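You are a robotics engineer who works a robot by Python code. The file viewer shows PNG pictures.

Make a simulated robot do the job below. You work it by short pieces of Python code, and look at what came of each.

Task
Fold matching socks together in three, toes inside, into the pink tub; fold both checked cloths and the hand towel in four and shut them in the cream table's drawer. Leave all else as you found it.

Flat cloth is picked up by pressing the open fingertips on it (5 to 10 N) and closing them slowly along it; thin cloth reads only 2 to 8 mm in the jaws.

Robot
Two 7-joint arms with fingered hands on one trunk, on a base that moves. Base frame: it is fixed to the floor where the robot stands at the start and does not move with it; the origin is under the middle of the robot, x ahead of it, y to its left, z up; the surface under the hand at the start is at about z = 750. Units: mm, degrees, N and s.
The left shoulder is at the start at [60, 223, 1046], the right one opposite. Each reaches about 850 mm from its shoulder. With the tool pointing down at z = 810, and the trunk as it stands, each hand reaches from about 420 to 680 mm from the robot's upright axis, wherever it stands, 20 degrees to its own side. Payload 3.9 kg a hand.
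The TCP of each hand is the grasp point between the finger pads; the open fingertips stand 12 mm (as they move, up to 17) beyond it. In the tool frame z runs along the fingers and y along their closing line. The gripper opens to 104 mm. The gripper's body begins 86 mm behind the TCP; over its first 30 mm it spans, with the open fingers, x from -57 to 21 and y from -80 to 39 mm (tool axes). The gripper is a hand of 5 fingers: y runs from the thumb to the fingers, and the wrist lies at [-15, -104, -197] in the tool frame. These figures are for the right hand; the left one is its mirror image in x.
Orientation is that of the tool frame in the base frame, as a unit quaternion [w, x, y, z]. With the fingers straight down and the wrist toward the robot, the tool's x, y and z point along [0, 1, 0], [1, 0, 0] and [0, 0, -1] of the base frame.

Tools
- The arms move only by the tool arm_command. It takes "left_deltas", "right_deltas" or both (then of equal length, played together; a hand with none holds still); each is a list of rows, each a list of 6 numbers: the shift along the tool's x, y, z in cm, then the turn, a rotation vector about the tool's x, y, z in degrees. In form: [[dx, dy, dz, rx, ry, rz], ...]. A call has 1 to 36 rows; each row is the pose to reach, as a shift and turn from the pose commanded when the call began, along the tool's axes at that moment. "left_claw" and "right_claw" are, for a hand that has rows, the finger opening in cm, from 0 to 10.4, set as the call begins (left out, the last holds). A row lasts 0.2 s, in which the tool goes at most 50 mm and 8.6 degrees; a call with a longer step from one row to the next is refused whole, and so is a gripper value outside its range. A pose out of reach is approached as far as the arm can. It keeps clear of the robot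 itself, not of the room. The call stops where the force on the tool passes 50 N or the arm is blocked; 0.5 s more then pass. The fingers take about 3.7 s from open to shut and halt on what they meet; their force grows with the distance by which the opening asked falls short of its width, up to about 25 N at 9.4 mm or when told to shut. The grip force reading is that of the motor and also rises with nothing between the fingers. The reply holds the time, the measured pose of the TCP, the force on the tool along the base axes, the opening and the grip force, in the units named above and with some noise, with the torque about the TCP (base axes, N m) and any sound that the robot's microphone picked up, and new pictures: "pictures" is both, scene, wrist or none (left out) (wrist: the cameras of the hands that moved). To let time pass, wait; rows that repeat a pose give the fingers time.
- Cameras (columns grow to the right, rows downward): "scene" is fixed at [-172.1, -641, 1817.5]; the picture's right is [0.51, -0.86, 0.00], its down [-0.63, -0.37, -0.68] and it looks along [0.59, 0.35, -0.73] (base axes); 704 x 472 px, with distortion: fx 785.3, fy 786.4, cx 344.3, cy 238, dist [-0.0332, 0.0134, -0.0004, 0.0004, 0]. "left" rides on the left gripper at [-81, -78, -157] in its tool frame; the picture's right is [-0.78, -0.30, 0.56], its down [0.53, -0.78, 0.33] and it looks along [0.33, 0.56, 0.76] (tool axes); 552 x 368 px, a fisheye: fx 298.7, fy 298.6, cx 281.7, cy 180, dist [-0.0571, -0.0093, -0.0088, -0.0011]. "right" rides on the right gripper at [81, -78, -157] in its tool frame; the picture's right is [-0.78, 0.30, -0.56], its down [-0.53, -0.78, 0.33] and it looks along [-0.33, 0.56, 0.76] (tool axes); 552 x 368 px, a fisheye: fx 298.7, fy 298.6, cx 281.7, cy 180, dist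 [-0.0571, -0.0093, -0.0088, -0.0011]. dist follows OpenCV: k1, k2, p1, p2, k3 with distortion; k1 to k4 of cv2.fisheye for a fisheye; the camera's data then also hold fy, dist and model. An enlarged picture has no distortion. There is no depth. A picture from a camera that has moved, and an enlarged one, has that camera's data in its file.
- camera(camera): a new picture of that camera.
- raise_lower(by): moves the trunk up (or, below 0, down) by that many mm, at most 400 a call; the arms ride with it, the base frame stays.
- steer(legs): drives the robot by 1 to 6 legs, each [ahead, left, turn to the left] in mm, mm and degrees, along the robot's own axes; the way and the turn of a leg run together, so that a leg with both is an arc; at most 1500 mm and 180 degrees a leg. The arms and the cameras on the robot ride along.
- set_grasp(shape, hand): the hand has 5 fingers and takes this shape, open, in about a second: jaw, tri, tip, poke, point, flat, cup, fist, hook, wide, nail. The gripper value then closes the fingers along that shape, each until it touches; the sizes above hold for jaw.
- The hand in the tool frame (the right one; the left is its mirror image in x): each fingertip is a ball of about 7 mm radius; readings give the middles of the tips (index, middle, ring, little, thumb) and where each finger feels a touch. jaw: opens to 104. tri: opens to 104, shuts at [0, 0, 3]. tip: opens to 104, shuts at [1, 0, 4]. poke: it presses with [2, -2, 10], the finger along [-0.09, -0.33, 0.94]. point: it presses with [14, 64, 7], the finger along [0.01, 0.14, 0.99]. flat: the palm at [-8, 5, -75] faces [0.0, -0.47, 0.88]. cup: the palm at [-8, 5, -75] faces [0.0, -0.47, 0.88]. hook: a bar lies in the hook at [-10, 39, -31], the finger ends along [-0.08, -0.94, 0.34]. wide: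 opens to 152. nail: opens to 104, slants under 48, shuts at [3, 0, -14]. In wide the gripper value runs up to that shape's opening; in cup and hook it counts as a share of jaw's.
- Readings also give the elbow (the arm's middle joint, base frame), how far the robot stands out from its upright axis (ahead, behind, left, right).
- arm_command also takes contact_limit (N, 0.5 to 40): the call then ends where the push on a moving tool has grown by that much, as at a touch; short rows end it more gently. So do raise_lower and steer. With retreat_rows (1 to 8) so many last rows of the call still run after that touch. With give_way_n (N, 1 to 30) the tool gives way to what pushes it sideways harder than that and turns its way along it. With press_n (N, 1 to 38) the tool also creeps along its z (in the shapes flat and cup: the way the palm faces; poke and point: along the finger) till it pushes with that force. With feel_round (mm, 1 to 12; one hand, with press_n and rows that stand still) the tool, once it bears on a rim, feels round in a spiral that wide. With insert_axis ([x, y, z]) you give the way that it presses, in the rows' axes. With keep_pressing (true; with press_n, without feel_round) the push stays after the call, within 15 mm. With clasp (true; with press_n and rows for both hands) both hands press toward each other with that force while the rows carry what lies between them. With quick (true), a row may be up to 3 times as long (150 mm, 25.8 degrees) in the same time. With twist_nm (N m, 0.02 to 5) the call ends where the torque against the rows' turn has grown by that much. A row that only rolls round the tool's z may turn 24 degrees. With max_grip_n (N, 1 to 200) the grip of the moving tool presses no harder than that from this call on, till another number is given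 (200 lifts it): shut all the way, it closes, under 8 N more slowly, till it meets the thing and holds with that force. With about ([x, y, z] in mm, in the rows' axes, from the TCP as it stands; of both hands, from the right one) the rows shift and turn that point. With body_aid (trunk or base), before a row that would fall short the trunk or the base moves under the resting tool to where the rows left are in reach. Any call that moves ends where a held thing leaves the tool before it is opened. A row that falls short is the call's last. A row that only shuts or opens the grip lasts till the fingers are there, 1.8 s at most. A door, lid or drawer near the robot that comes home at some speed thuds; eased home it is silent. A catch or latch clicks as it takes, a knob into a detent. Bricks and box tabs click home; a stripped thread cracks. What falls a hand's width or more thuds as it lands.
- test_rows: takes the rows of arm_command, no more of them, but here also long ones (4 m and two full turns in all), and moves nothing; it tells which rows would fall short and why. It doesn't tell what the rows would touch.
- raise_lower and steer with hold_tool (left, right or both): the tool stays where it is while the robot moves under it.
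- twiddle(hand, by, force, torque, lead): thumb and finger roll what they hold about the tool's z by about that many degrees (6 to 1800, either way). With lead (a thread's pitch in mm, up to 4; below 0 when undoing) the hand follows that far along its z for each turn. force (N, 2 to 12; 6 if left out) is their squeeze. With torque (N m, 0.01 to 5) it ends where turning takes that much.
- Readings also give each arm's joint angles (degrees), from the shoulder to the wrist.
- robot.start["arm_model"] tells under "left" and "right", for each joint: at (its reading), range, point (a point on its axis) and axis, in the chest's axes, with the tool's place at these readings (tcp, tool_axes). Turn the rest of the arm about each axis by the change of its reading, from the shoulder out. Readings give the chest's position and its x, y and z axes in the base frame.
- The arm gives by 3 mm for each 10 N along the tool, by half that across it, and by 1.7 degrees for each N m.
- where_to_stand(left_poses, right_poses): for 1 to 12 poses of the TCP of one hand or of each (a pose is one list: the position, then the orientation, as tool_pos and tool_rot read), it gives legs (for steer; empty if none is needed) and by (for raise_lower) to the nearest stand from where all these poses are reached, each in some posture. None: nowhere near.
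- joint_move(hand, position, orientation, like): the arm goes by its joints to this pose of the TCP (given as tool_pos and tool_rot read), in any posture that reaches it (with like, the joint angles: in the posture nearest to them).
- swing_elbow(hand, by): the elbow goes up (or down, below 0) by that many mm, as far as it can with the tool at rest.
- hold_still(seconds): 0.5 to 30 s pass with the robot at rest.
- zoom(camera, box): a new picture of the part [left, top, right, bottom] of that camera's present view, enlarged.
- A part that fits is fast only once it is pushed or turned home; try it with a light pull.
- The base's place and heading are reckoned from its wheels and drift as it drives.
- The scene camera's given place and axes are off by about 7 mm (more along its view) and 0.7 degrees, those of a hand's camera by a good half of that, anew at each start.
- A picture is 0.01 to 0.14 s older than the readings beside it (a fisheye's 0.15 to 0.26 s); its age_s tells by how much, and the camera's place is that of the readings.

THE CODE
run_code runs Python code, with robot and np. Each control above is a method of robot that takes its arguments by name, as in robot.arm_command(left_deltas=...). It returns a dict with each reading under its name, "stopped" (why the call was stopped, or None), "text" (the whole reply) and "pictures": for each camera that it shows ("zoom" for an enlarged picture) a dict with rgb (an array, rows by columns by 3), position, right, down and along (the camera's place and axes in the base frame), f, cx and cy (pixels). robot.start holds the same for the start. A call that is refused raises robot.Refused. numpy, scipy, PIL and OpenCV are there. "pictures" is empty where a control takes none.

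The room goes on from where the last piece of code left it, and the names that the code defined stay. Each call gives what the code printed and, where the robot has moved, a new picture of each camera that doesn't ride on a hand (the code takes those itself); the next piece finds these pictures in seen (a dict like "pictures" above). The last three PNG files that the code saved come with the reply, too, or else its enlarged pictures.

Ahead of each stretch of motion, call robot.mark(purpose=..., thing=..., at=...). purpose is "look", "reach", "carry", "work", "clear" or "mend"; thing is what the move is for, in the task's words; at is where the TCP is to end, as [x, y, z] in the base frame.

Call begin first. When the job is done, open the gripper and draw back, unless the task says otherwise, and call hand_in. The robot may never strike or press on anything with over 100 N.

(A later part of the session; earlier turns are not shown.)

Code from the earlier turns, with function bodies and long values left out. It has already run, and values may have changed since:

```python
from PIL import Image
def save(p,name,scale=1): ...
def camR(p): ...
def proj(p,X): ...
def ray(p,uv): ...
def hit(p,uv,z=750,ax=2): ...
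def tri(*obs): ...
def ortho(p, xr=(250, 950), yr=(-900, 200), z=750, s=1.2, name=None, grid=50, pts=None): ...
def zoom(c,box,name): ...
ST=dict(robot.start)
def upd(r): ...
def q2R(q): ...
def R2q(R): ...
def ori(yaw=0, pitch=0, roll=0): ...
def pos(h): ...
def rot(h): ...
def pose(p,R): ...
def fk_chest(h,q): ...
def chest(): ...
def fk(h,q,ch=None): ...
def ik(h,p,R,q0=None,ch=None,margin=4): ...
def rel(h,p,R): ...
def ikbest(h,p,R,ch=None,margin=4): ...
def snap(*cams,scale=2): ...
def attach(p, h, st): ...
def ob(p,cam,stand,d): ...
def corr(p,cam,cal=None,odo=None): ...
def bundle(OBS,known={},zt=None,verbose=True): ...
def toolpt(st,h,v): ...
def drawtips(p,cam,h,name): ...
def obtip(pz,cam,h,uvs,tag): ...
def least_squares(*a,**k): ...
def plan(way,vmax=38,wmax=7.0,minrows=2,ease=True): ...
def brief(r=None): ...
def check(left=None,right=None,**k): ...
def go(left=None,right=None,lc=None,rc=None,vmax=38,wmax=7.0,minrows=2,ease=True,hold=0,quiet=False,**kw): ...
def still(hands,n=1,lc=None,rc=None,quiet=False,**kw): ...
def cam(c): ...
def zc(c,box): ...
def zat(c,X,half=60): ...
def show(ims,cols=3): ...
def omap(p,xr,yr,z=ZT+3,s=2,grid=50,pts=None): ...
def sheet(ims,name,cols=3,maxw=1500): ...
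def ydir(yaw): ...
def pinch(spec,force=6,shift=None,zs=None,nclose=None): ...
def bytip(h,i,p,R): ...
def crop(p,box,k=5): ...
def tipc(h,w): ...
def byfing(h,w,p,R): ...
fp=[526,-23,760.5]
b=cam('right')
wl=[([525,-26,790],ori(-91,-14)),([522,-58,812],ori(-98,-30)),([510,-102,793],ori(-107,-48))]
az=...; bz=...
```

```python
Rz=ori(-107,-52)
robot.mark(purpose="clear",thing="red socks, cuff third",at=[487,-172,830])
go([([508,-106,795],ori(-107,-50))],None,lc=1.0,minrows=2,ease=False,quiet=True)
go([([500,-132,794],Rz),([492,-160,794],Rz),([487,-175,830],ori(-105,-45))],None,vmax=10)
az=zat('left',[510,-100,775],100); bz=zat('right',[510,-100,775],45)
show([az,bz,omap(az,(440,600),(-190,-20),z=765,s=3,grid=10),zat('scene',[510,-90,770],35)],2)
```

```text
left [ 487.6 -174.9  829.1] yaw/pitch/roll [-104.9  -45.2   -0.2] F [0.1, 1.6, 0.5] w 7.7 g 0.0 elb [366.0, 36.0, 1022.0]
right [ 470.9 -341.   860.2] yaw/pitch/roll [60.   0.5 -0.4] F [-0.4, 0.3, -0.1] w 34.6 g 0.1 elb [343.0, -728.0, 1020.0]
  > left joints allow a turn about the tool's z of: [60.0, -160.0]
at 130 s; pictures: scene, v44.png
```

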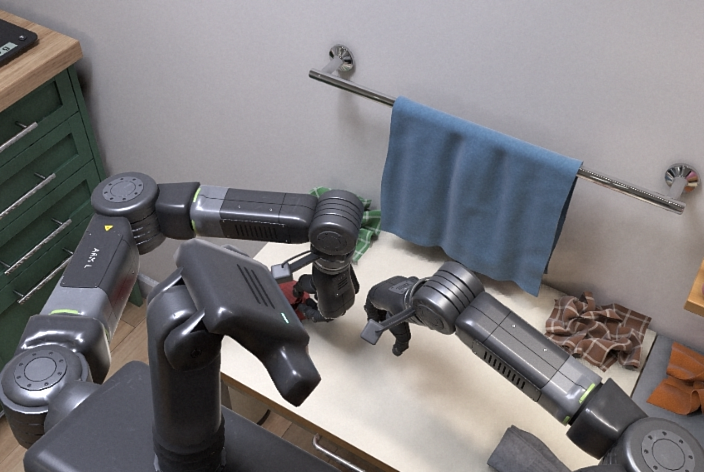

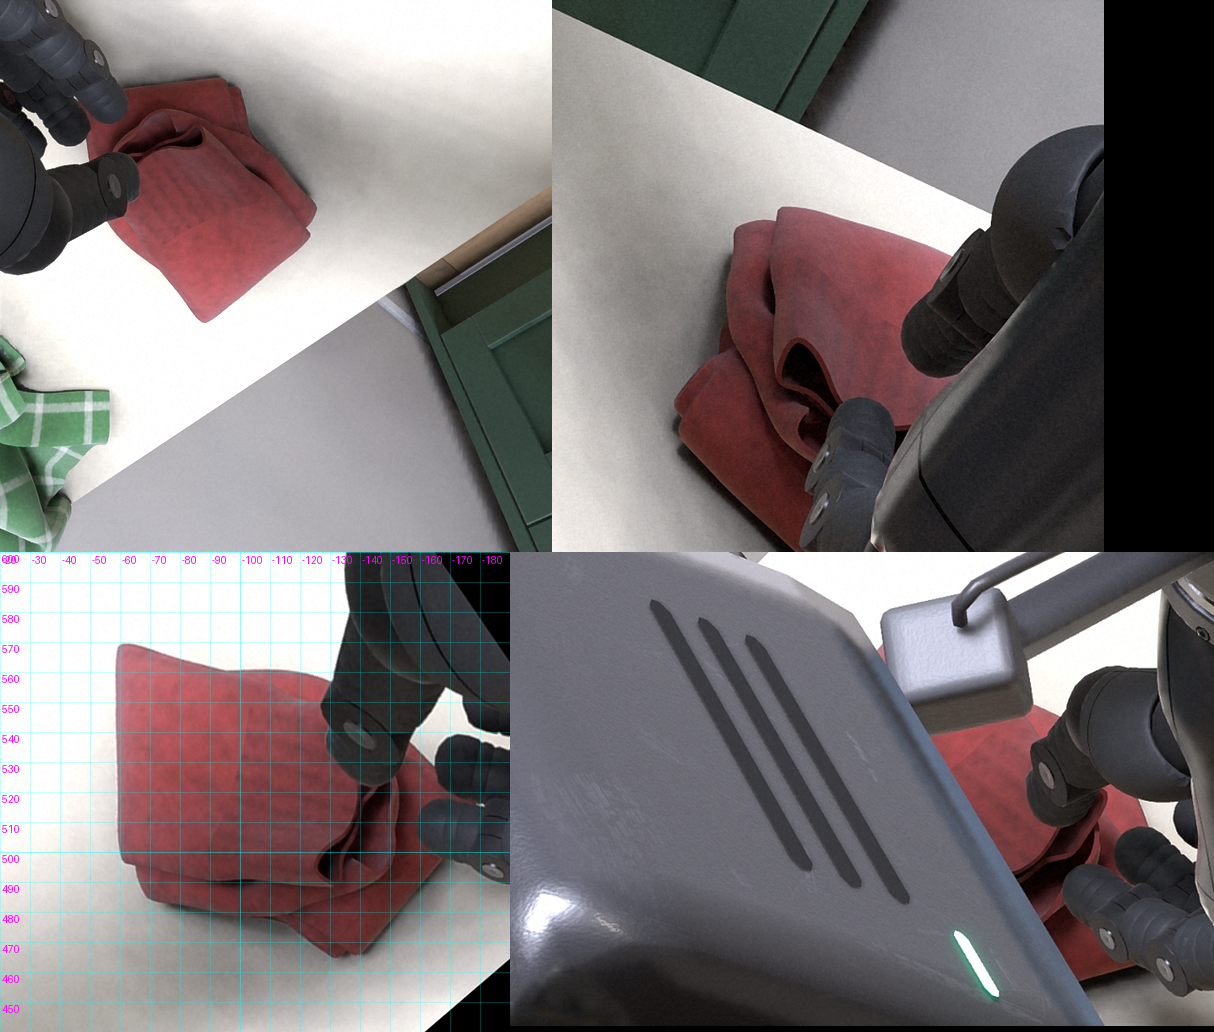

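```python
Rg=ori(68,13); fpg=np.array([435,-601,773.])
wl=[([490,-160,880],ori(-100,-25)),([500,-200,900],ori(-95,0))]
wr=[([445,-520,860],ori(65,6)),byfing('right',48,fpg+[0,0,26],Rg)]
print(robot.test_rows(right_deltas=[rel('right',*byfing('right',48,fpg,Rg)),rel('right',*byfing('right',12,fpg,ori(68,27))),rel('right',[440,-600,900],ori(60,10))])['text'].split('\n')[0])
if check(wl,wr,vmax=32):
    robot.mark(purpose="reach",thing="grey sock bundle",at=list(byfing('right',48,fpg,Rg)[0]))
    go(wl,wr,rc=4.8,lc=4.0,vmax=32)
    tr=[toolpt(ST,'right',t) for t in ST['right_fingertips']]; print(np.round(tr))
    b=zat('right',[430,-610,770],100)
    show([b,omap(b,(360,510),(-680,-520),z=762,s=3.4,grid=10,pts=tr),zat('left',[515,-110,770],90)],3)
```

```text
every row is in reach
12 rows: every row is in reach
left [ 499.5 -200.   900.4] yaw/pitch/roll [-95.2   0.1  -0.1] F [0.0, 0.0, 0.2] w 38.1 g 0.1 elb [319.0, 105.0, 1000.0]
right [ 423.4 -629.   797.5] yaw/pitch/roll [68.  12.5  0.1] F [-0.3, -0.1, 0.2] w 46.7 g 0.0 elb [106.0, -877.0, 1029.0]
  > left joints allow a turn about the tool's z of: [130.0, -220.0]
  > right joints allow a turn about the tool's z of: [30.0, -150.0]
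[[ 430. -597.  801.]
 [ 446. -604.  800.]
 [ 460. -611.  804.]
 [ 474. -616.  817.]
 [ 412. -657.  788.]]
at 134 s; pictures: scene, v45.png
```

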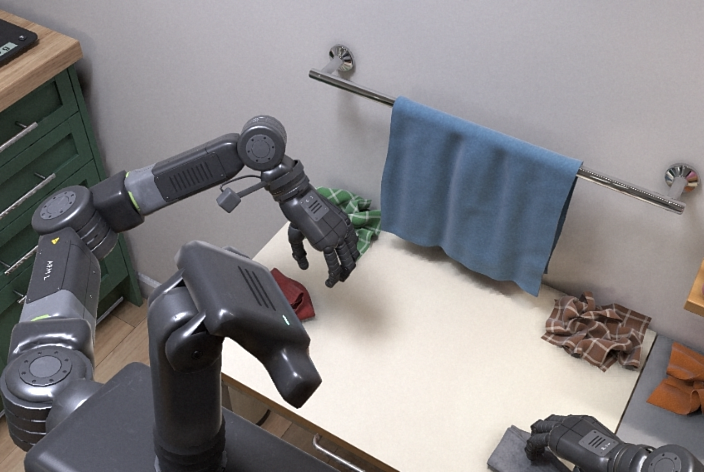

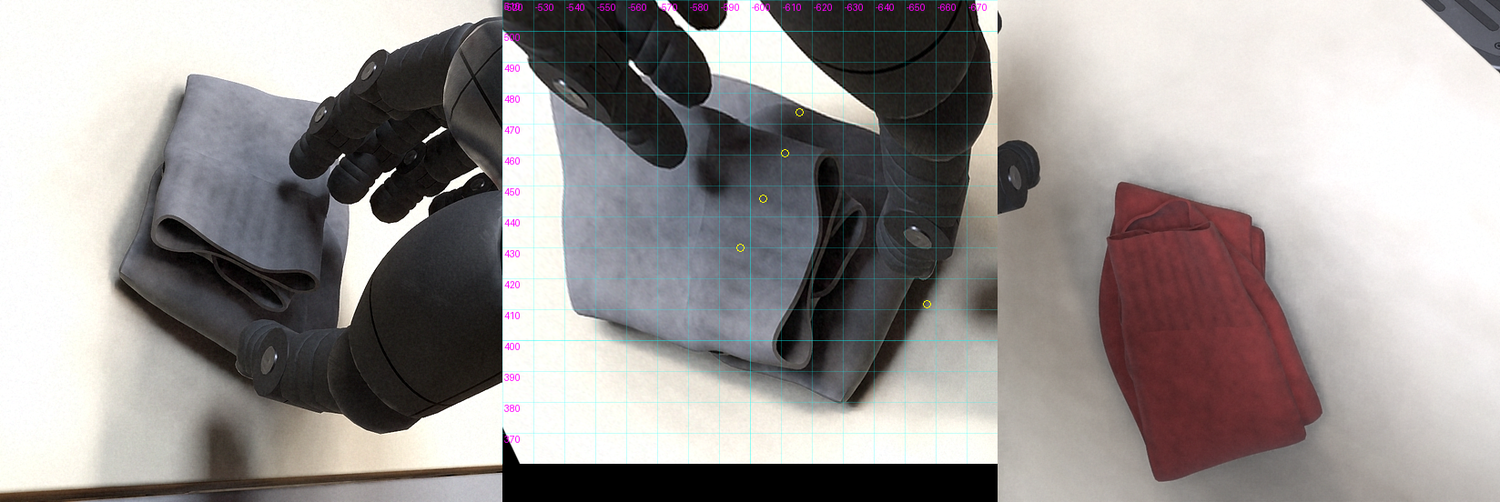

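```python
fpg=np.array([426,-597,772.])
go(None,[byfing('right',47,fpg+[0,0,12],Rg),byfing('right',47,fpg,ori(68,12))],vmax=9,contact_limit=6)
print(np.round([toolpt(ST,'right',t) for t in ST['right_fingertips']]))
b=zat('right',pos('right'),85); a=zat('left',pos('right'),25)
show([b,a])
```

```text
left [ 499.5 -200.1  900.4] yaw/pitch/roll [-95.2   0.1  -0.1] F [-0.1, 0.2, 0.4] w 38.1 g 0.0 elb [319.0, 105.0, 1000.0]
right [ 414.5 -626.1  769.5] yaw/pitch/roll [68. 12.  0.] F [0.0, 0.1, 1.4] w 46.7 g 0.0 elb [105.0, -877.0, 1026.0]
  > right joints allow a turn about the tool's z of: [20.0, -150.0]
[[ 421. -594.  772.]
 [ 437. -601.  772.]
 [ 451. -609.  776.]
 [ 465. -613.  789.]
 [ 403. -654.  760.]]
at 135 s; pictures: scene, v46.png
```

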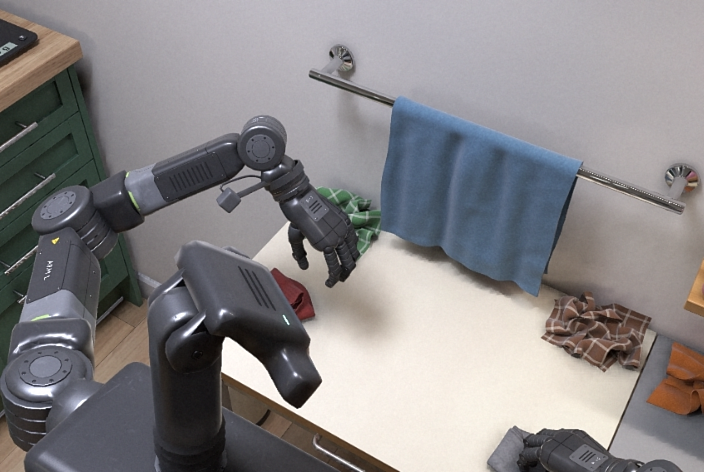

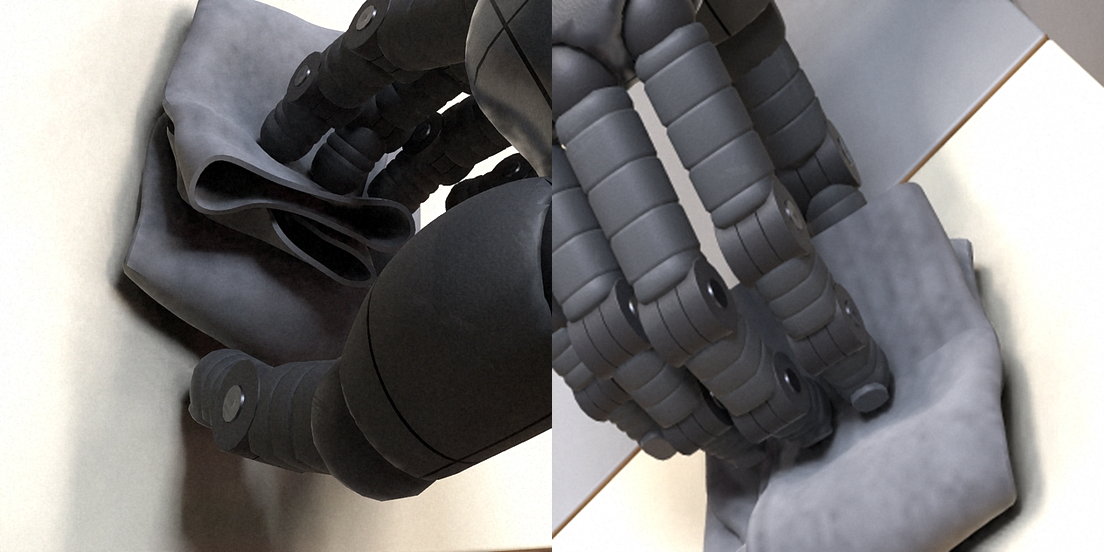

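```python
fpg[2]=769.5
go(None,[byfing('right',36,fpg,ori(68,12.5)),byfing('right',22,fpg,ori(68,17))],rc=2.2,minrows=5,ease=False)
print(np.round([toolpt(ST,'right',t) for t in ST['right_fingertips']]))
b=zat('right',pos('right'),85); a=zat('left',pos('right'),25)
show([b,a])
```

```text
left [ 499.4 -200.   900.4] yaw/pitch/roll [-95.2   0.1  -0.1] F [-0.1, 0.1, 0.2] w 38.1 g 0.1 elb [319.0, 105.0, 1000.0]
right [ 419.  -614.1  768.2] yaw/pitch/roll [68.  16.9  0. ] F [-0.8, -0.5, 2.6] w 18.2 g 0.8 elb [107.0, -876.0, 1022.0]
  > right joints allow a turn about the tool's z of: [20.0, -150.0]
[[ 421. -595.  769.]
 [ 435. -603.  770.]
 [ 448. -612.  772.]
 [ 463. -620.  784.]
 [ 414. -626.  761.]]
at 137 s; pictures: scene, v47.png
```

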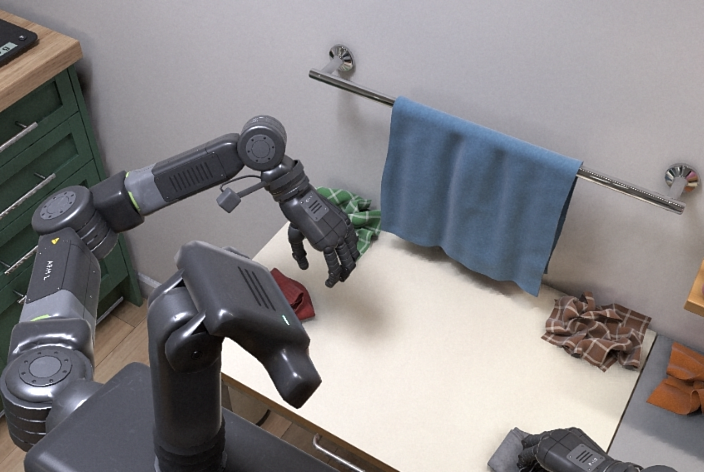

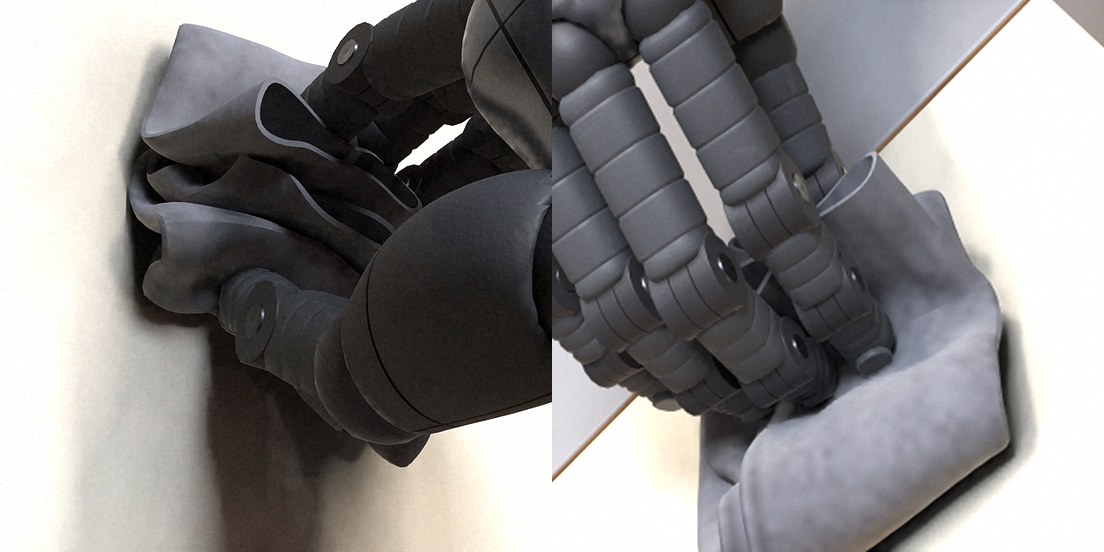

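```python
go(None,[byfing('right',8,fpg,ori(68,19))],rc=0,minrows=3,ease=False,hold=2,max_grip_n=12)
robot.mark(purpose="carry",thing="grey sock bundle",at=[650,-890,1100])
go(None,[([424,-602,810],ori(66,20)),([430,-610,900],ori(50,20))],vmax=20)
b=zat('right',pos('right')-[0,0,30],110); a=zat('left',pos('right')-[0,0,30],45)
show([b,a])
```

```text
left [ 499.5 -200.   900.4] yaw/pitch/roll [-95.2   0.1  -0.1] F [-0.2, 0.0, 0.0] w 38.1 g 0.0 elb [319.0, 105.0, 1000.0]
right [ 421.9 -607.8  769.9] yaw/pitch/roll [68.1 19.1 -0.1] F [-0.7, -0.2, 1.3] w 14.7 g 12.0 elb [109.0, -876.0, 1020.0]
  > left_mean force: [-0.11, 0.11, 0.19]
  > right_mean force: [-0.71, -0.17, 1.17]
  > right joints allow a turn about the tool's z of: [20.0, -150.0]
left [ 499.4 -200.   900.4] yaw/pitch/roll [-95.2   0.1  -0.1] F [-0.2, 0.2, 0.2] w 38.1 g 0.0 elb [319.0, 105.0, 1000.0]
right [ 429.5 -610.   899.7] yaw/pitch/roll [49.9 20.1  0.2] F [-0.3, 0.3, 0.1] w 12.5 g 12.1 elb [61.0, -879.0, 1059.0]
  > right joints allow a turn about the tool's z of: [20.0, -180.0]
at 141 s; pictures: scene, v48.png
```

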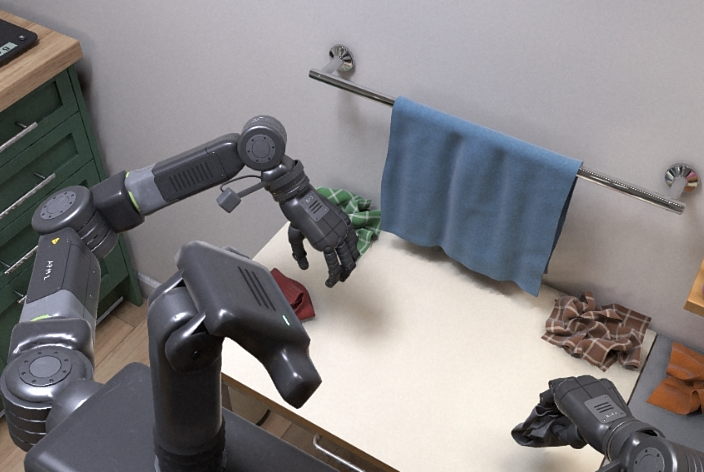

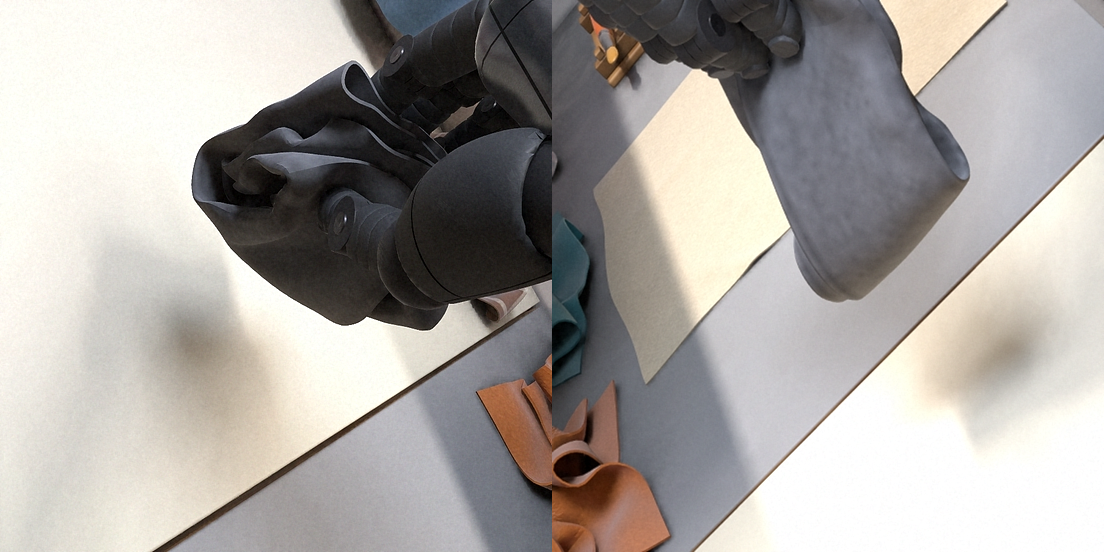

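```python
wr=[([445,-680,1060],ori(20,22)),([470,-780,1225],ori(-5,25)),([590,-860,1240],ori(-15,25)),([680,-895,1205],ori(-15,22))]
print(robot.test_rows(right_deltas=[rel('right',*w) for w in wr]+[rel('right',[675,-895,1145],ori(-15,18)),rel('right',[650,-890,1100],ori(-15,15))])['text'].split('\n')[0])
if check(None,wr,vmax=34):
    go(None,wr,vmax=34)
    b=cam('right')
    show([Image.fromarray(b['rgb']).resize((828,552)),omap(b,(540,790),(-1010,-690),z=1131,s=2,grid=10)])
```

```text
every row is in reach
21 rows: every row is in reach
left [ 499.4 -200.1  900.6] yaw/pitch/roll [-95.2   0.1  -0.1] F [-0.1, 0.0, 0.1] w 38.1 g 0.1 elb [318.0, 106.0, 1001.0]
right [ 679.4 -894.7 1206.1] yaw/pitch/roll [-14.7  22.4  -0.2] F [-0.4, 0.1, 0.0] w 8.6 g 11.8 elb [302.0, -753.0, 1157.0]
  > right joints allow a turn about the tool's z of: [50.0, -10.0]
at 146 s; pictures: scene, v49.png
```

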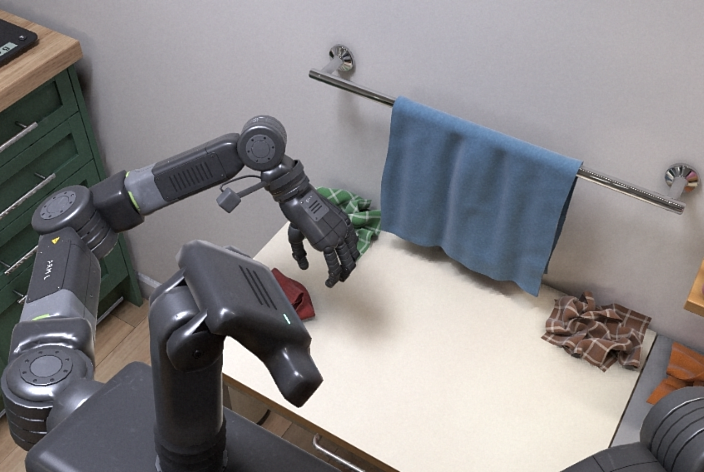

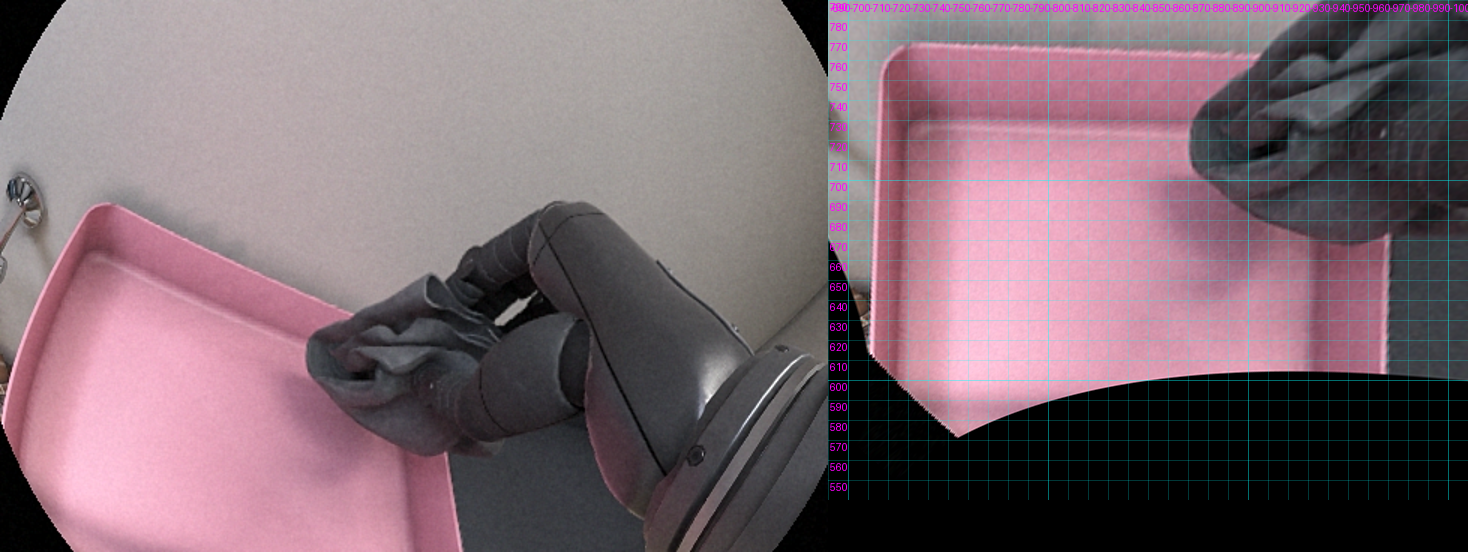

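```python
Rt=ori(-10,17)
go(None,[([682,-888,1150],ori(-10,20)),([672,-887,1122],Rt),([655,-885,1100],Rt)],vmax=14,contact_limit=4)
print(np.round([toolpt(ST,'right',t) for t in ST['right_fingertips']]))
b=cam('right')
show([Image.fromarray(b['rgb']).resize((828,552)),zat('right',pos('right'),85)])
```

```text
STOPPED: stopped in row 11 (right hand): the force on the tool changed by as much as was asked; the commanded pose now lies on the row's line, as far along as the tool got
left [ 499.5 -199.9  900.2] yaw/pitch/roll [-95.2   0.1  -0.1] F [-0.2, 0.2, 0.2] w 38.1 g 0.1 elb [318.0, 106.0, 1001.0]
right [ 657.9 -884.7 1105.1] yaw/pitch/roll [-10.1  16.8   0.2] F [-0.8, 0.6, 2.8] w 8.3 g 11.6 elb [276.0, -804.0, 1071.0]
  > right joints allow a turn about the tool's z of: [90.0, -30.0]
  > stopped in row 11 (right hand): the force on the tool changed by as much as was asked; the commanded pose now lies on the row's line, as far along as the tool got
[[ 671. -881. 1104.]
 [ 670. -898. 1106.]
 [ 660. -913. 1105.]
 [ 656. -927. 1118.]
 [ 648. -885. 1100.]]
at 155 s; pictures: scene, v50.png
```

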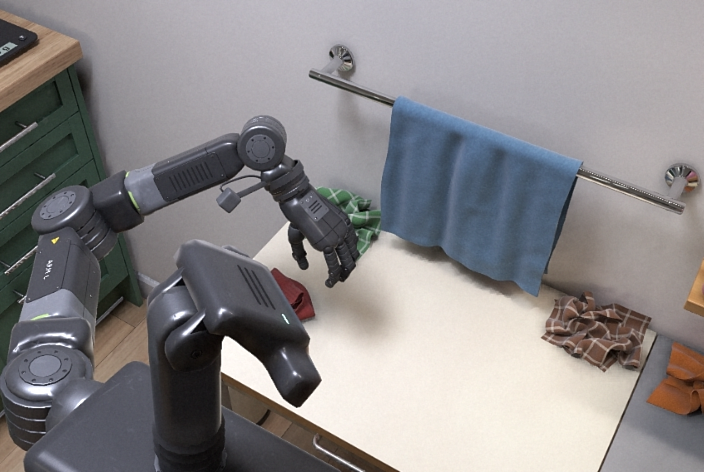

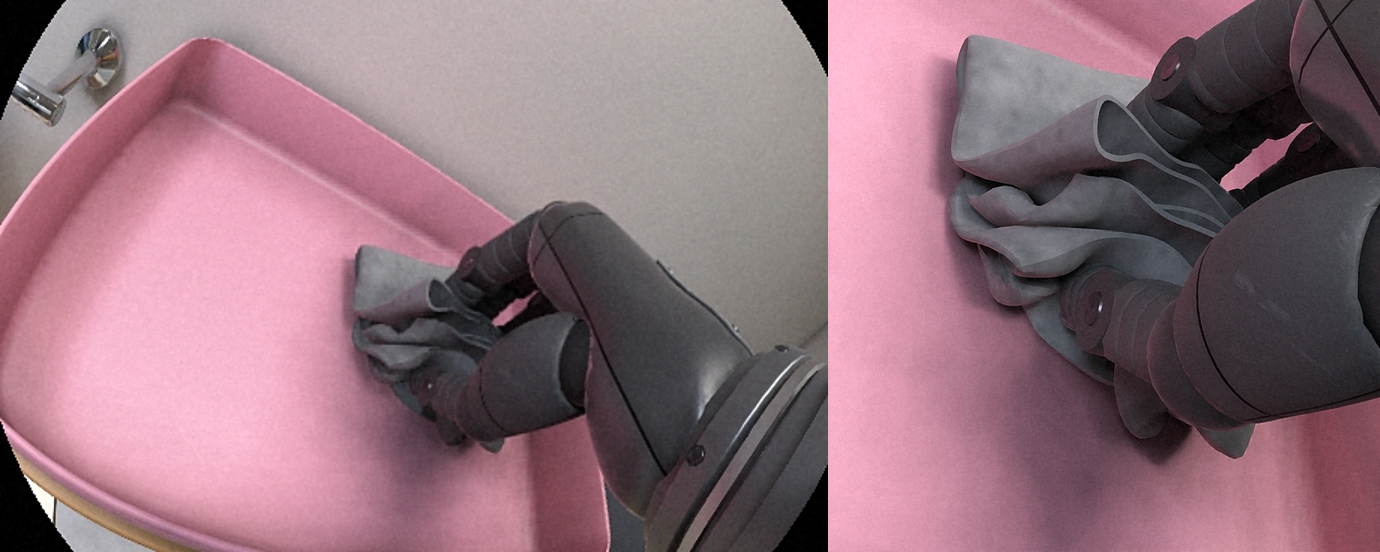

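```python
fpt=toolpt(ST,'right',[0,ST['right_fingertips'][0][1],4])
robot.mark(purpose="clear",thing="grey sock bundle",at=[645,-885,1170])
go(None,[byfing('right',46,fpt+[0,0,2],ori(-10,7))],rc=4.6,minrows=7,ease=False,max_grip_n=200)
b1=zat('right',pos('right'),95)
p0=pos('right')
go(None,[(p0+[0,0,35],ori(-10,10)),(p0+[-10,0,80],ori(-10,15))],vmax=18)
b=zat('right',[665,-885,1095],80)
show([b1,b,omap(b,(580,770),(-980,-800),z=1095,s=2.8,grid=10)])
```

```text
left [ 499.6 -200.   900.4] yaw/pitch/roll [-95.2   0.1  -0.1] F [0.0, 0.0, -0.1] w 38.1 g 0.0 elb [318.0, 106.0, 1001.0]
right [ 640.2 -881.4 1105.8] yaw/pitch/roll [-9.9  7.2 -0.2] F [0.1, 0.1, 1.3] w 46.1 g 0.1 elb [289.0, -788.0, 1100.0]
  > right joints allow a turn about the tool's z of: [80.0, -20.0]
left [ 499.7 -200.   900.3] yaw/pitch/roll [-95.    0.1  -0.1] F [0.0, 0.1, 0.1] w 38.1 g 0.1 elb [318.0, 106.0, 1001.0]
right [ 630.8 -881.8 1184.7] yaw/pitch/roll [-10.4  14.5   0.3] F [-0.3, 0.4, 0.1] w 46.1 g 0.2 elb [285.0, -781.0, 1133.0]
  > right joints allow a turn about the tool's z of: [80.0, -20.0]
at 158 s; pictures: scene, v51.png
```

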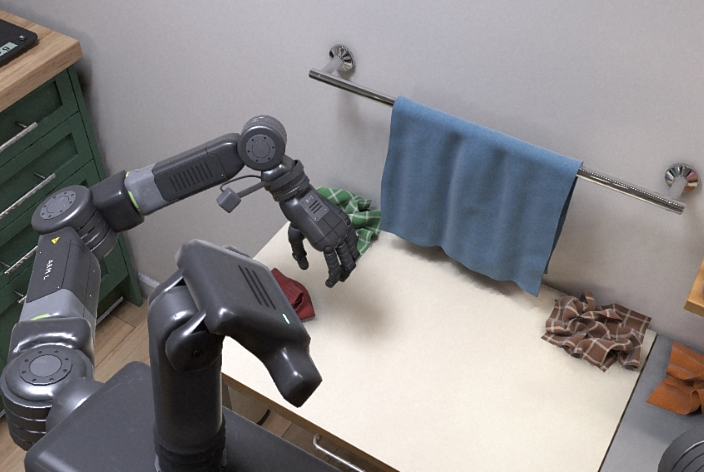

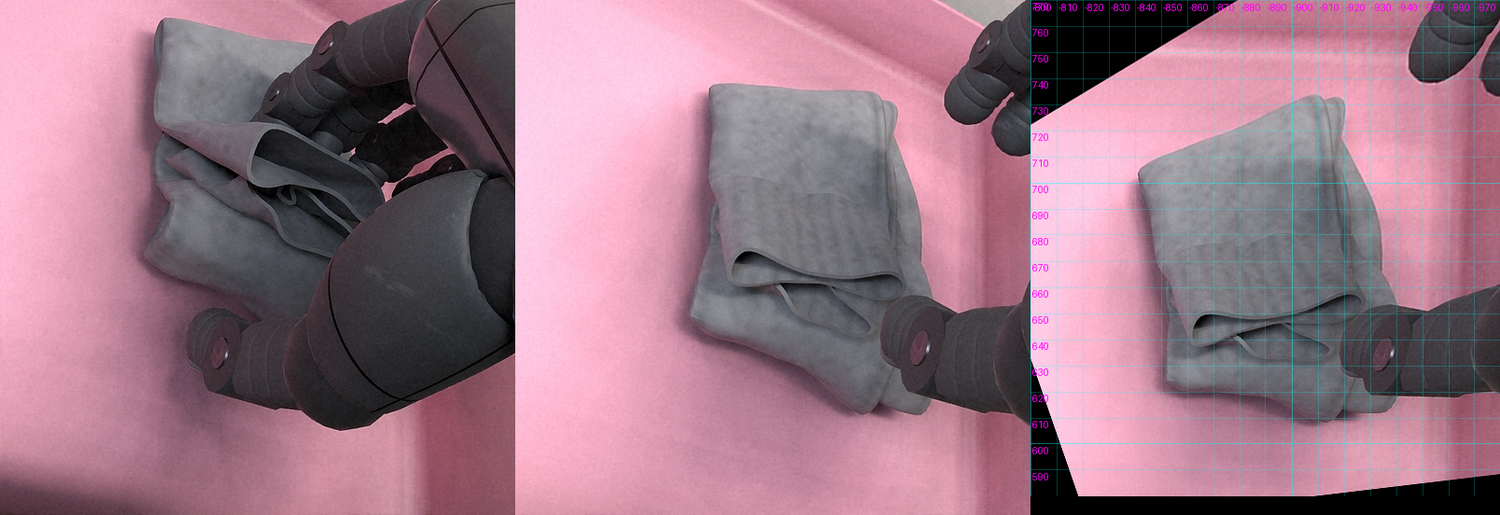

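```python
Rg=ori(62,12.5); fpr=np.array([514,-113,772.])
wr=[([470,-770,1200],ori(5,18)),([450,-520,1010],ori(35,14)),([485,-230,860],ori(58,12)),byfing('right',47,fpr+[0,0,28],Rg)]
wl=[([500,-130,905],ori(-92)),([500,-20,910],ori(-88)),([500,90,900],ori(-84)),([500,110,890],ori(-82))]
if check(wl,wr,vmax=42):
    robot.mark(purpose="reach",thing="red sock bundle",at=list(byfing('right',47,fpr,Rg)[0]))
    go(wl,wr,vmax=42)
    tr=[toolpt(ST,'right',t) for t in ST['right_fingertips']]; print(np.round(tr))
    b=zat('right',[510,-120,770],100); a=zat('left',[510,-120,770],45)
    show([b,omap(b,(440,590),(-200,-40),z=764,s=3.4,grid=10,pts=tr),a],3)
```

```text
26 rows: every row is in reach
left [500.5 109.7 889.7] yaw/pitch/roll [-82.3  -0.   -0.2] F [0.0, 0.0, 0.2] w 38.1 g 0.1 elb [206.0, 192.0, 1017.0]
right [ 499.  -142.1  795.2] yaw/pitch/roll [62.1 12.2 -0.5] F [-0.4, 0.0, 0.2] w 46.1 g 0.0 elb [353.0, -555.0, 883.0]
  > left joints allow a turn about the tool's z of: [90.0, -240.0]
  > right joints allow a turn about the tool's z of: [80.0, -100.0]
[[ 508. -113.  798.]
 [ 523. -120.  797.]
 [ 538. -130.  800.]
 [ 551. -137.  814.]
 [ 484. -168.  786.]]
at 165 s; pictures: scene, v52.png
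```

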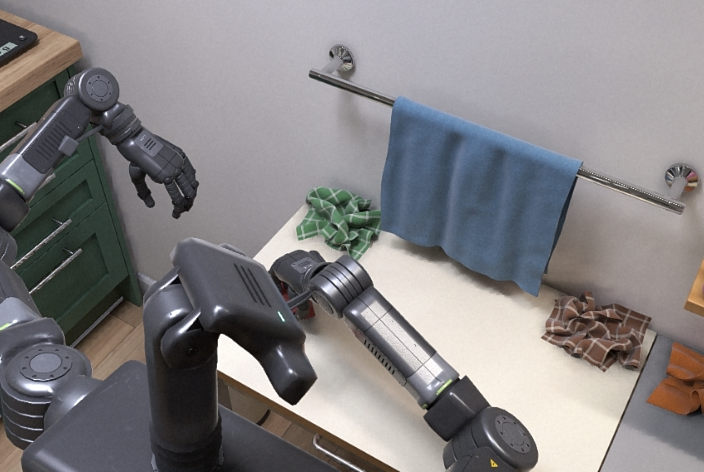

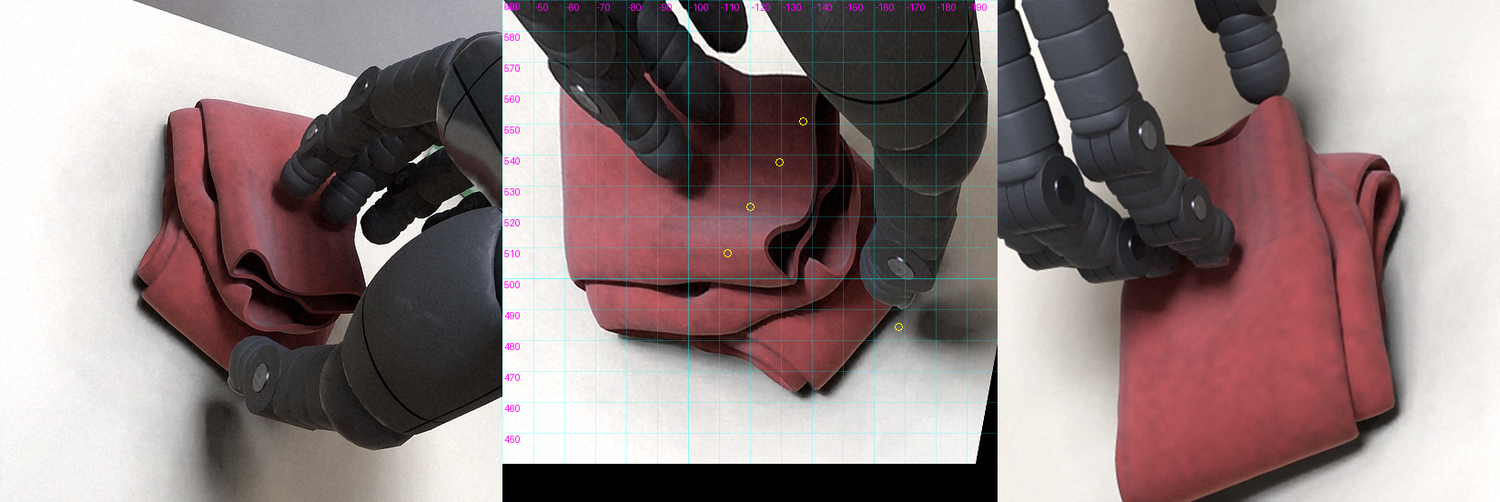

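```python
fpr=np.array([517,-119,770.])
go(None,[byfing('right',47,fpr+[0,0,16],Rg),byfing('right',47,fpr,ori(62,10))],vmax=10,quiet=True)
print(ST['right_wrist_force'],np.round([toolpt(ST,'right',t) for t in ST['right_fingertips']]))
go(None,[byfing('right',28,fpr,ori(62,14)),byfing('right',10,fpr,ori(62,19))],rc=0,minrows=7,ease=False,hold=2,max_grip_n=12)
b1=zat('right',pos('right'),85)
robot.mark(purpose="carry",thing="red sock bundle",at=[657,-780,1105])
go(None,[([512,-128,810],ori(61,20)),([500,-170,890],ori(55,20))],vmax=20)
b=zat('right',pos('right')-[0,0,30],110); a=zat('left',pos('right')-[0,0,30],45)
show([b1,b,a])
```

```text
[-0.4, 0.3, 2.4] [[ 512. -116.  771.]
 [ 527. -124.  770.]
 [ 541. -133.  773.]
 [ 555. -140.  787.]
 [ 488. -172.  761.]]
left [500.5 109.8 889.7] yaw/pitch/roll [-82.3  -0.   -0.2] F [0.1, -0.1, 0.2] w 38.1 g 0.0 elb [206.0, 192.0, 1017.0]
right [ 511.4 -130.2  771.2] yaw/pitch/roll [62.3 19.   0. ] F [0.2, -0.2, 3.8] w 0.3 g 12.4 elb [338.0, -558.0, 859.0]
  > left_mean force: [0.02, 0.02, 0.2]
  > right_mean force: [-0.19, -0.46, 4.17]
  > right joints allow a turn about the tool's z of: [70.0, -100.0]
left [500.5 109.9 889.7] yaw/pitch/roll [-82.3  -0.   -0.2] F [0.0, 0.0, 0.2] w 38.1 g 0.1 elb [206.0, 192.0, 1017.0]
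right [ 499.5 -169.9  888.2] yaw/pitch/roll [54.9 19.7 -0.1] F [-0.5, 0.1, 0.0] w 0.0 g 12.0 elb [360.0, -578.0, 899.0]
  > right joints allow a turn about the tool's z of: [80.0, -160.0]
at 171 s; pictures: scene, v53.png
```

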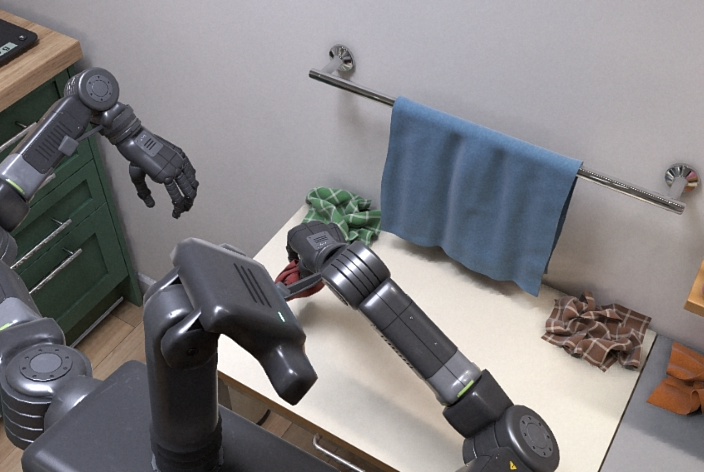

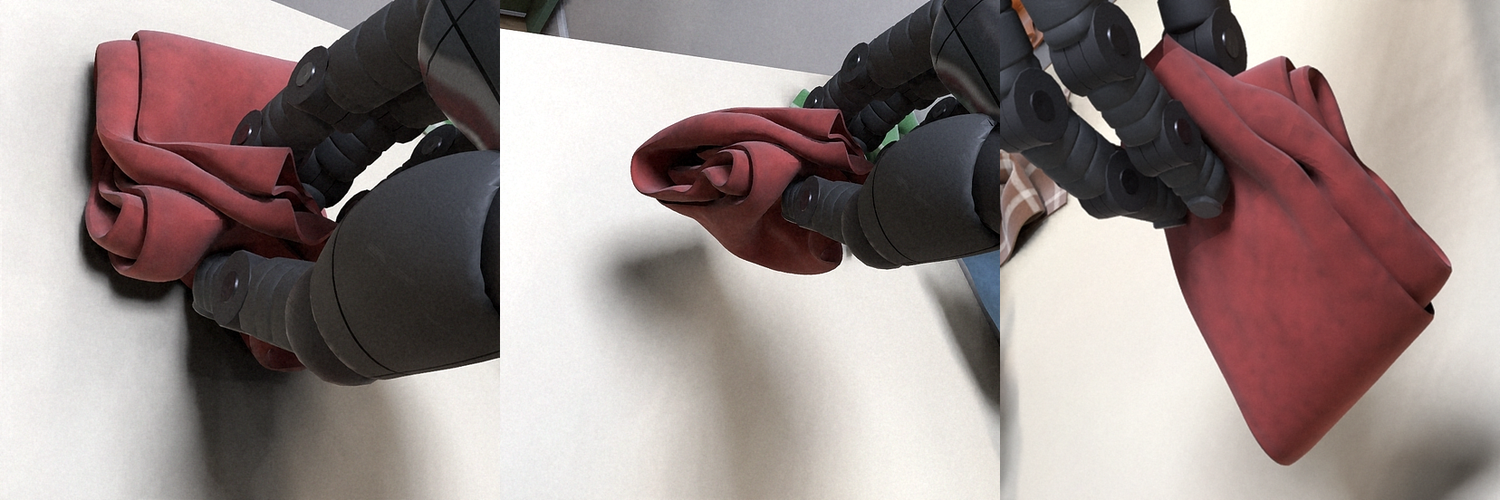

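```python
wr=[([465,-430,1020],ori(30,22)),([465,-680,1215],ori(5,25)),([590,-765,1238],ori(-8,25)),([678,-783,1200],ori(-8,22)),([682,-783,1150],ori(-8,20))]
if check(None,wr,vmax=36):
    go(None,wr,vmax=36,quiet=True)
    b0=cam('right')
    Rt=ori(-8,17)
    go(None,[([673,-782,1124],Rt),([658,-780,1106],Rt)],vmax=12)
    b=cam('right')
    show([b0,b,zat('right',pos('right'),85)])
```

```text
28 rows: every row is in reach
left [500.3 109.4 890. ] yaw/pitch/roll [-82.3  -0.   -0.2] F [-0.1, 0.1, 0.1] w 38.1 g 0.1 elb [206.0, 192.0, 1017.0]
right [ 658.  -780.2 1107.8] yaw/pitch/roll [-8.1 17.2 -0.3] F [0.6, -0.2, 4.1] w 0.0 g 11.7 elb [283.0, -799.0, 1054.1]
  > right joints allow a turn about the tool's z of: [100.0, -60.0]
at 180 s; pictures: scene, v54.png
```

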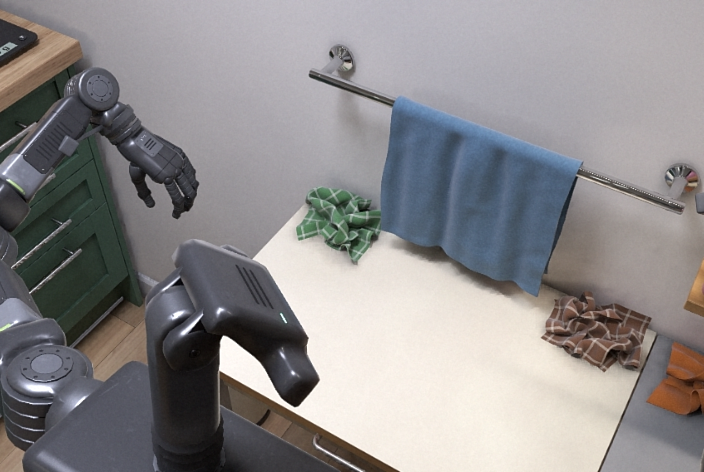

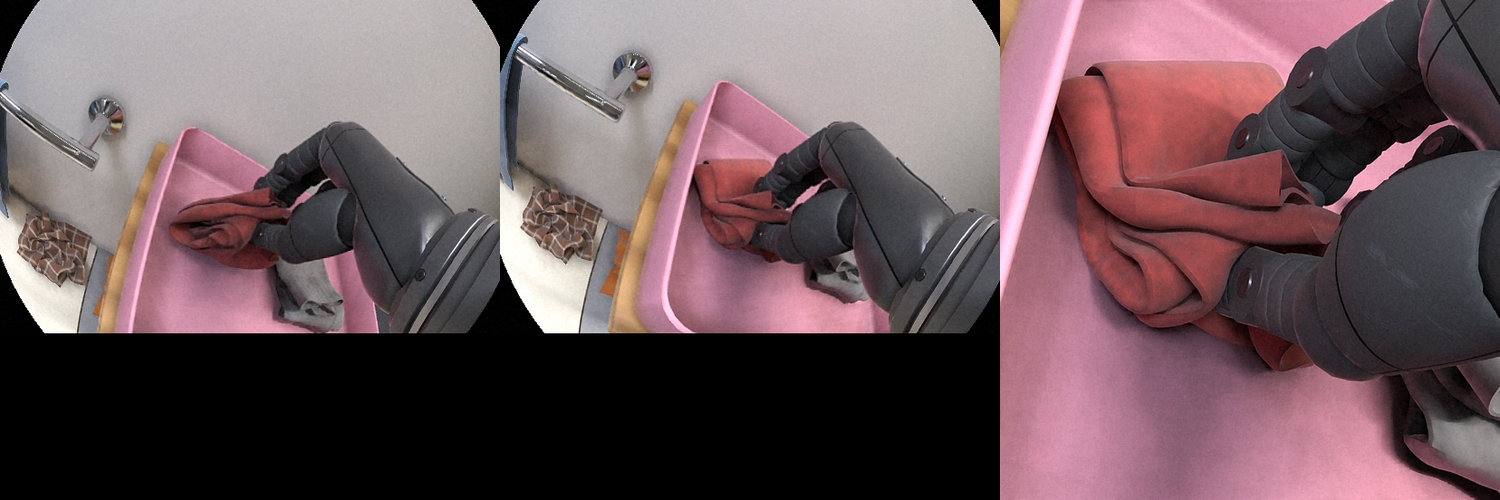

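```python
go(None,[([656,-788,1108],Rt)],vmax=6,quiet=True)
fpt=toolpt(ST,'right',[0,ST['right_fingertips'][0][1],4])
robot.mark(purpose="clear",thing="red sock bundle",at=[630,-800,1190])
go(None,[byfing('right',46,fpt+[0,0,0],ori(-8,7))],rc=4.6,minrows=8,ease=False,max_grip_n=200)
p0=pos('right')
go(None,[(p0+[0,0,35],ori(-8,10)),(p0+[-25,-30,95],ori(-8,12))],vmax=18)
b=zat('right',[665,-790,1095],75); b2=zat('right',[665,-885,1095],60); w=cam('right')
show([b,b2,omap(w,(550,790),(-990,-690),z=1098,s=2.2,grid=50)])
```

```text
left [500.4 109.4 890.1] yaw/pitch/roll [-82.3  -0.   -0.2] F [-0.1, 0.4, 0.1] w 38.1 g 0.0 elb [206.0, 192.0, 1017.0]
right [ 635.  -785.2 1105.8] yaw/pitch/roll [-7.9  6.7  0.1] F [0.3, -0.1, 1.9] w 45.4 g 0.1 elb [292.0, -789.0, 1075.0]
  > right joints allow a turn about the tool's z of: [100.0, -50.0]
left [500.5 109.1 890.1] yaw/pitch/roll [-82.3  -0.   -0.2] F [-0.1, 0.4, 0.0] w 38.1 g 0.0 elb [206.0, 192.0, 1017.0]
right [ 610.1 -815.3 1200.1] yaw/pitch/roll [-7.8 11.5 -0.1] F [-0.5, 0.1, 0.0] w 45.8 g 0.1 elb [286.0, -781.0, 1131.0]
  > right joints allow a turn about the tool's z of: [90.0, -40.0]
at 188 s; pictures: scene, v55.png
```

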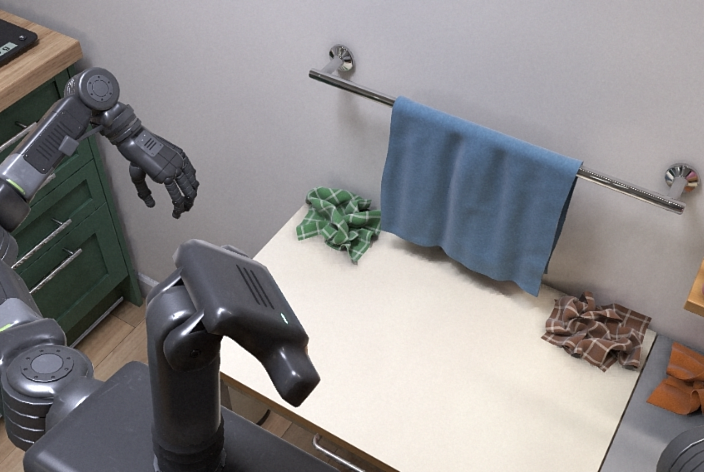

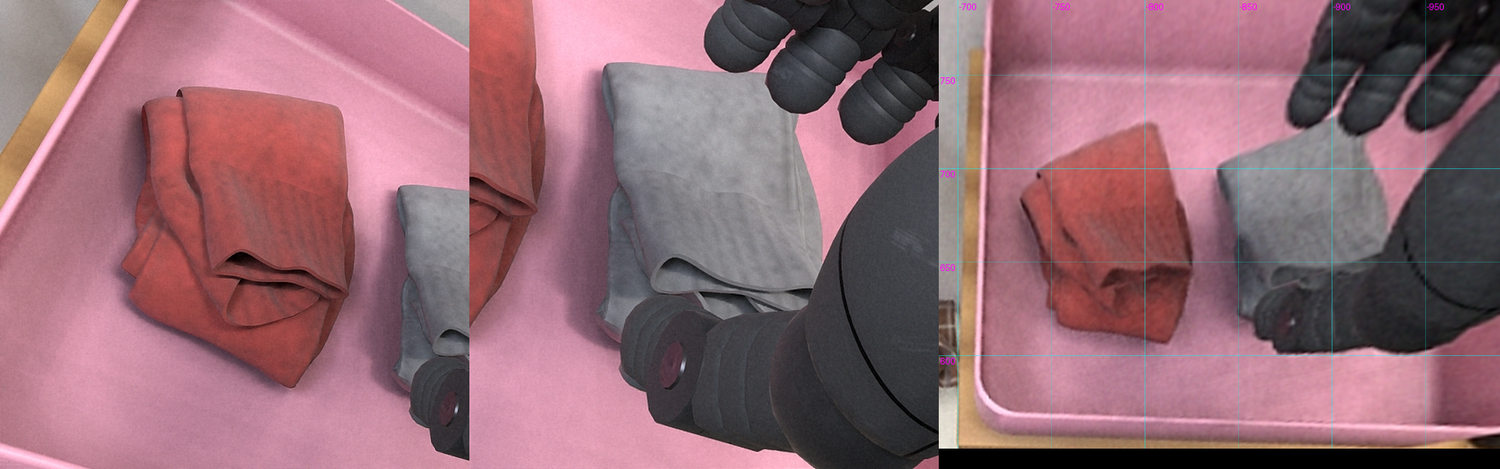

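```python
sg=zat('scene',[720,-100,770],45); lg=zat('left',[720,-100,770],45); sb=zat('scene',[720,-605,770],50); rb=zat('right',[720,-605,770],40)
show([sg,lg,sb,rb],2)
```

```text
at 188 s; pictures: v56.png
```

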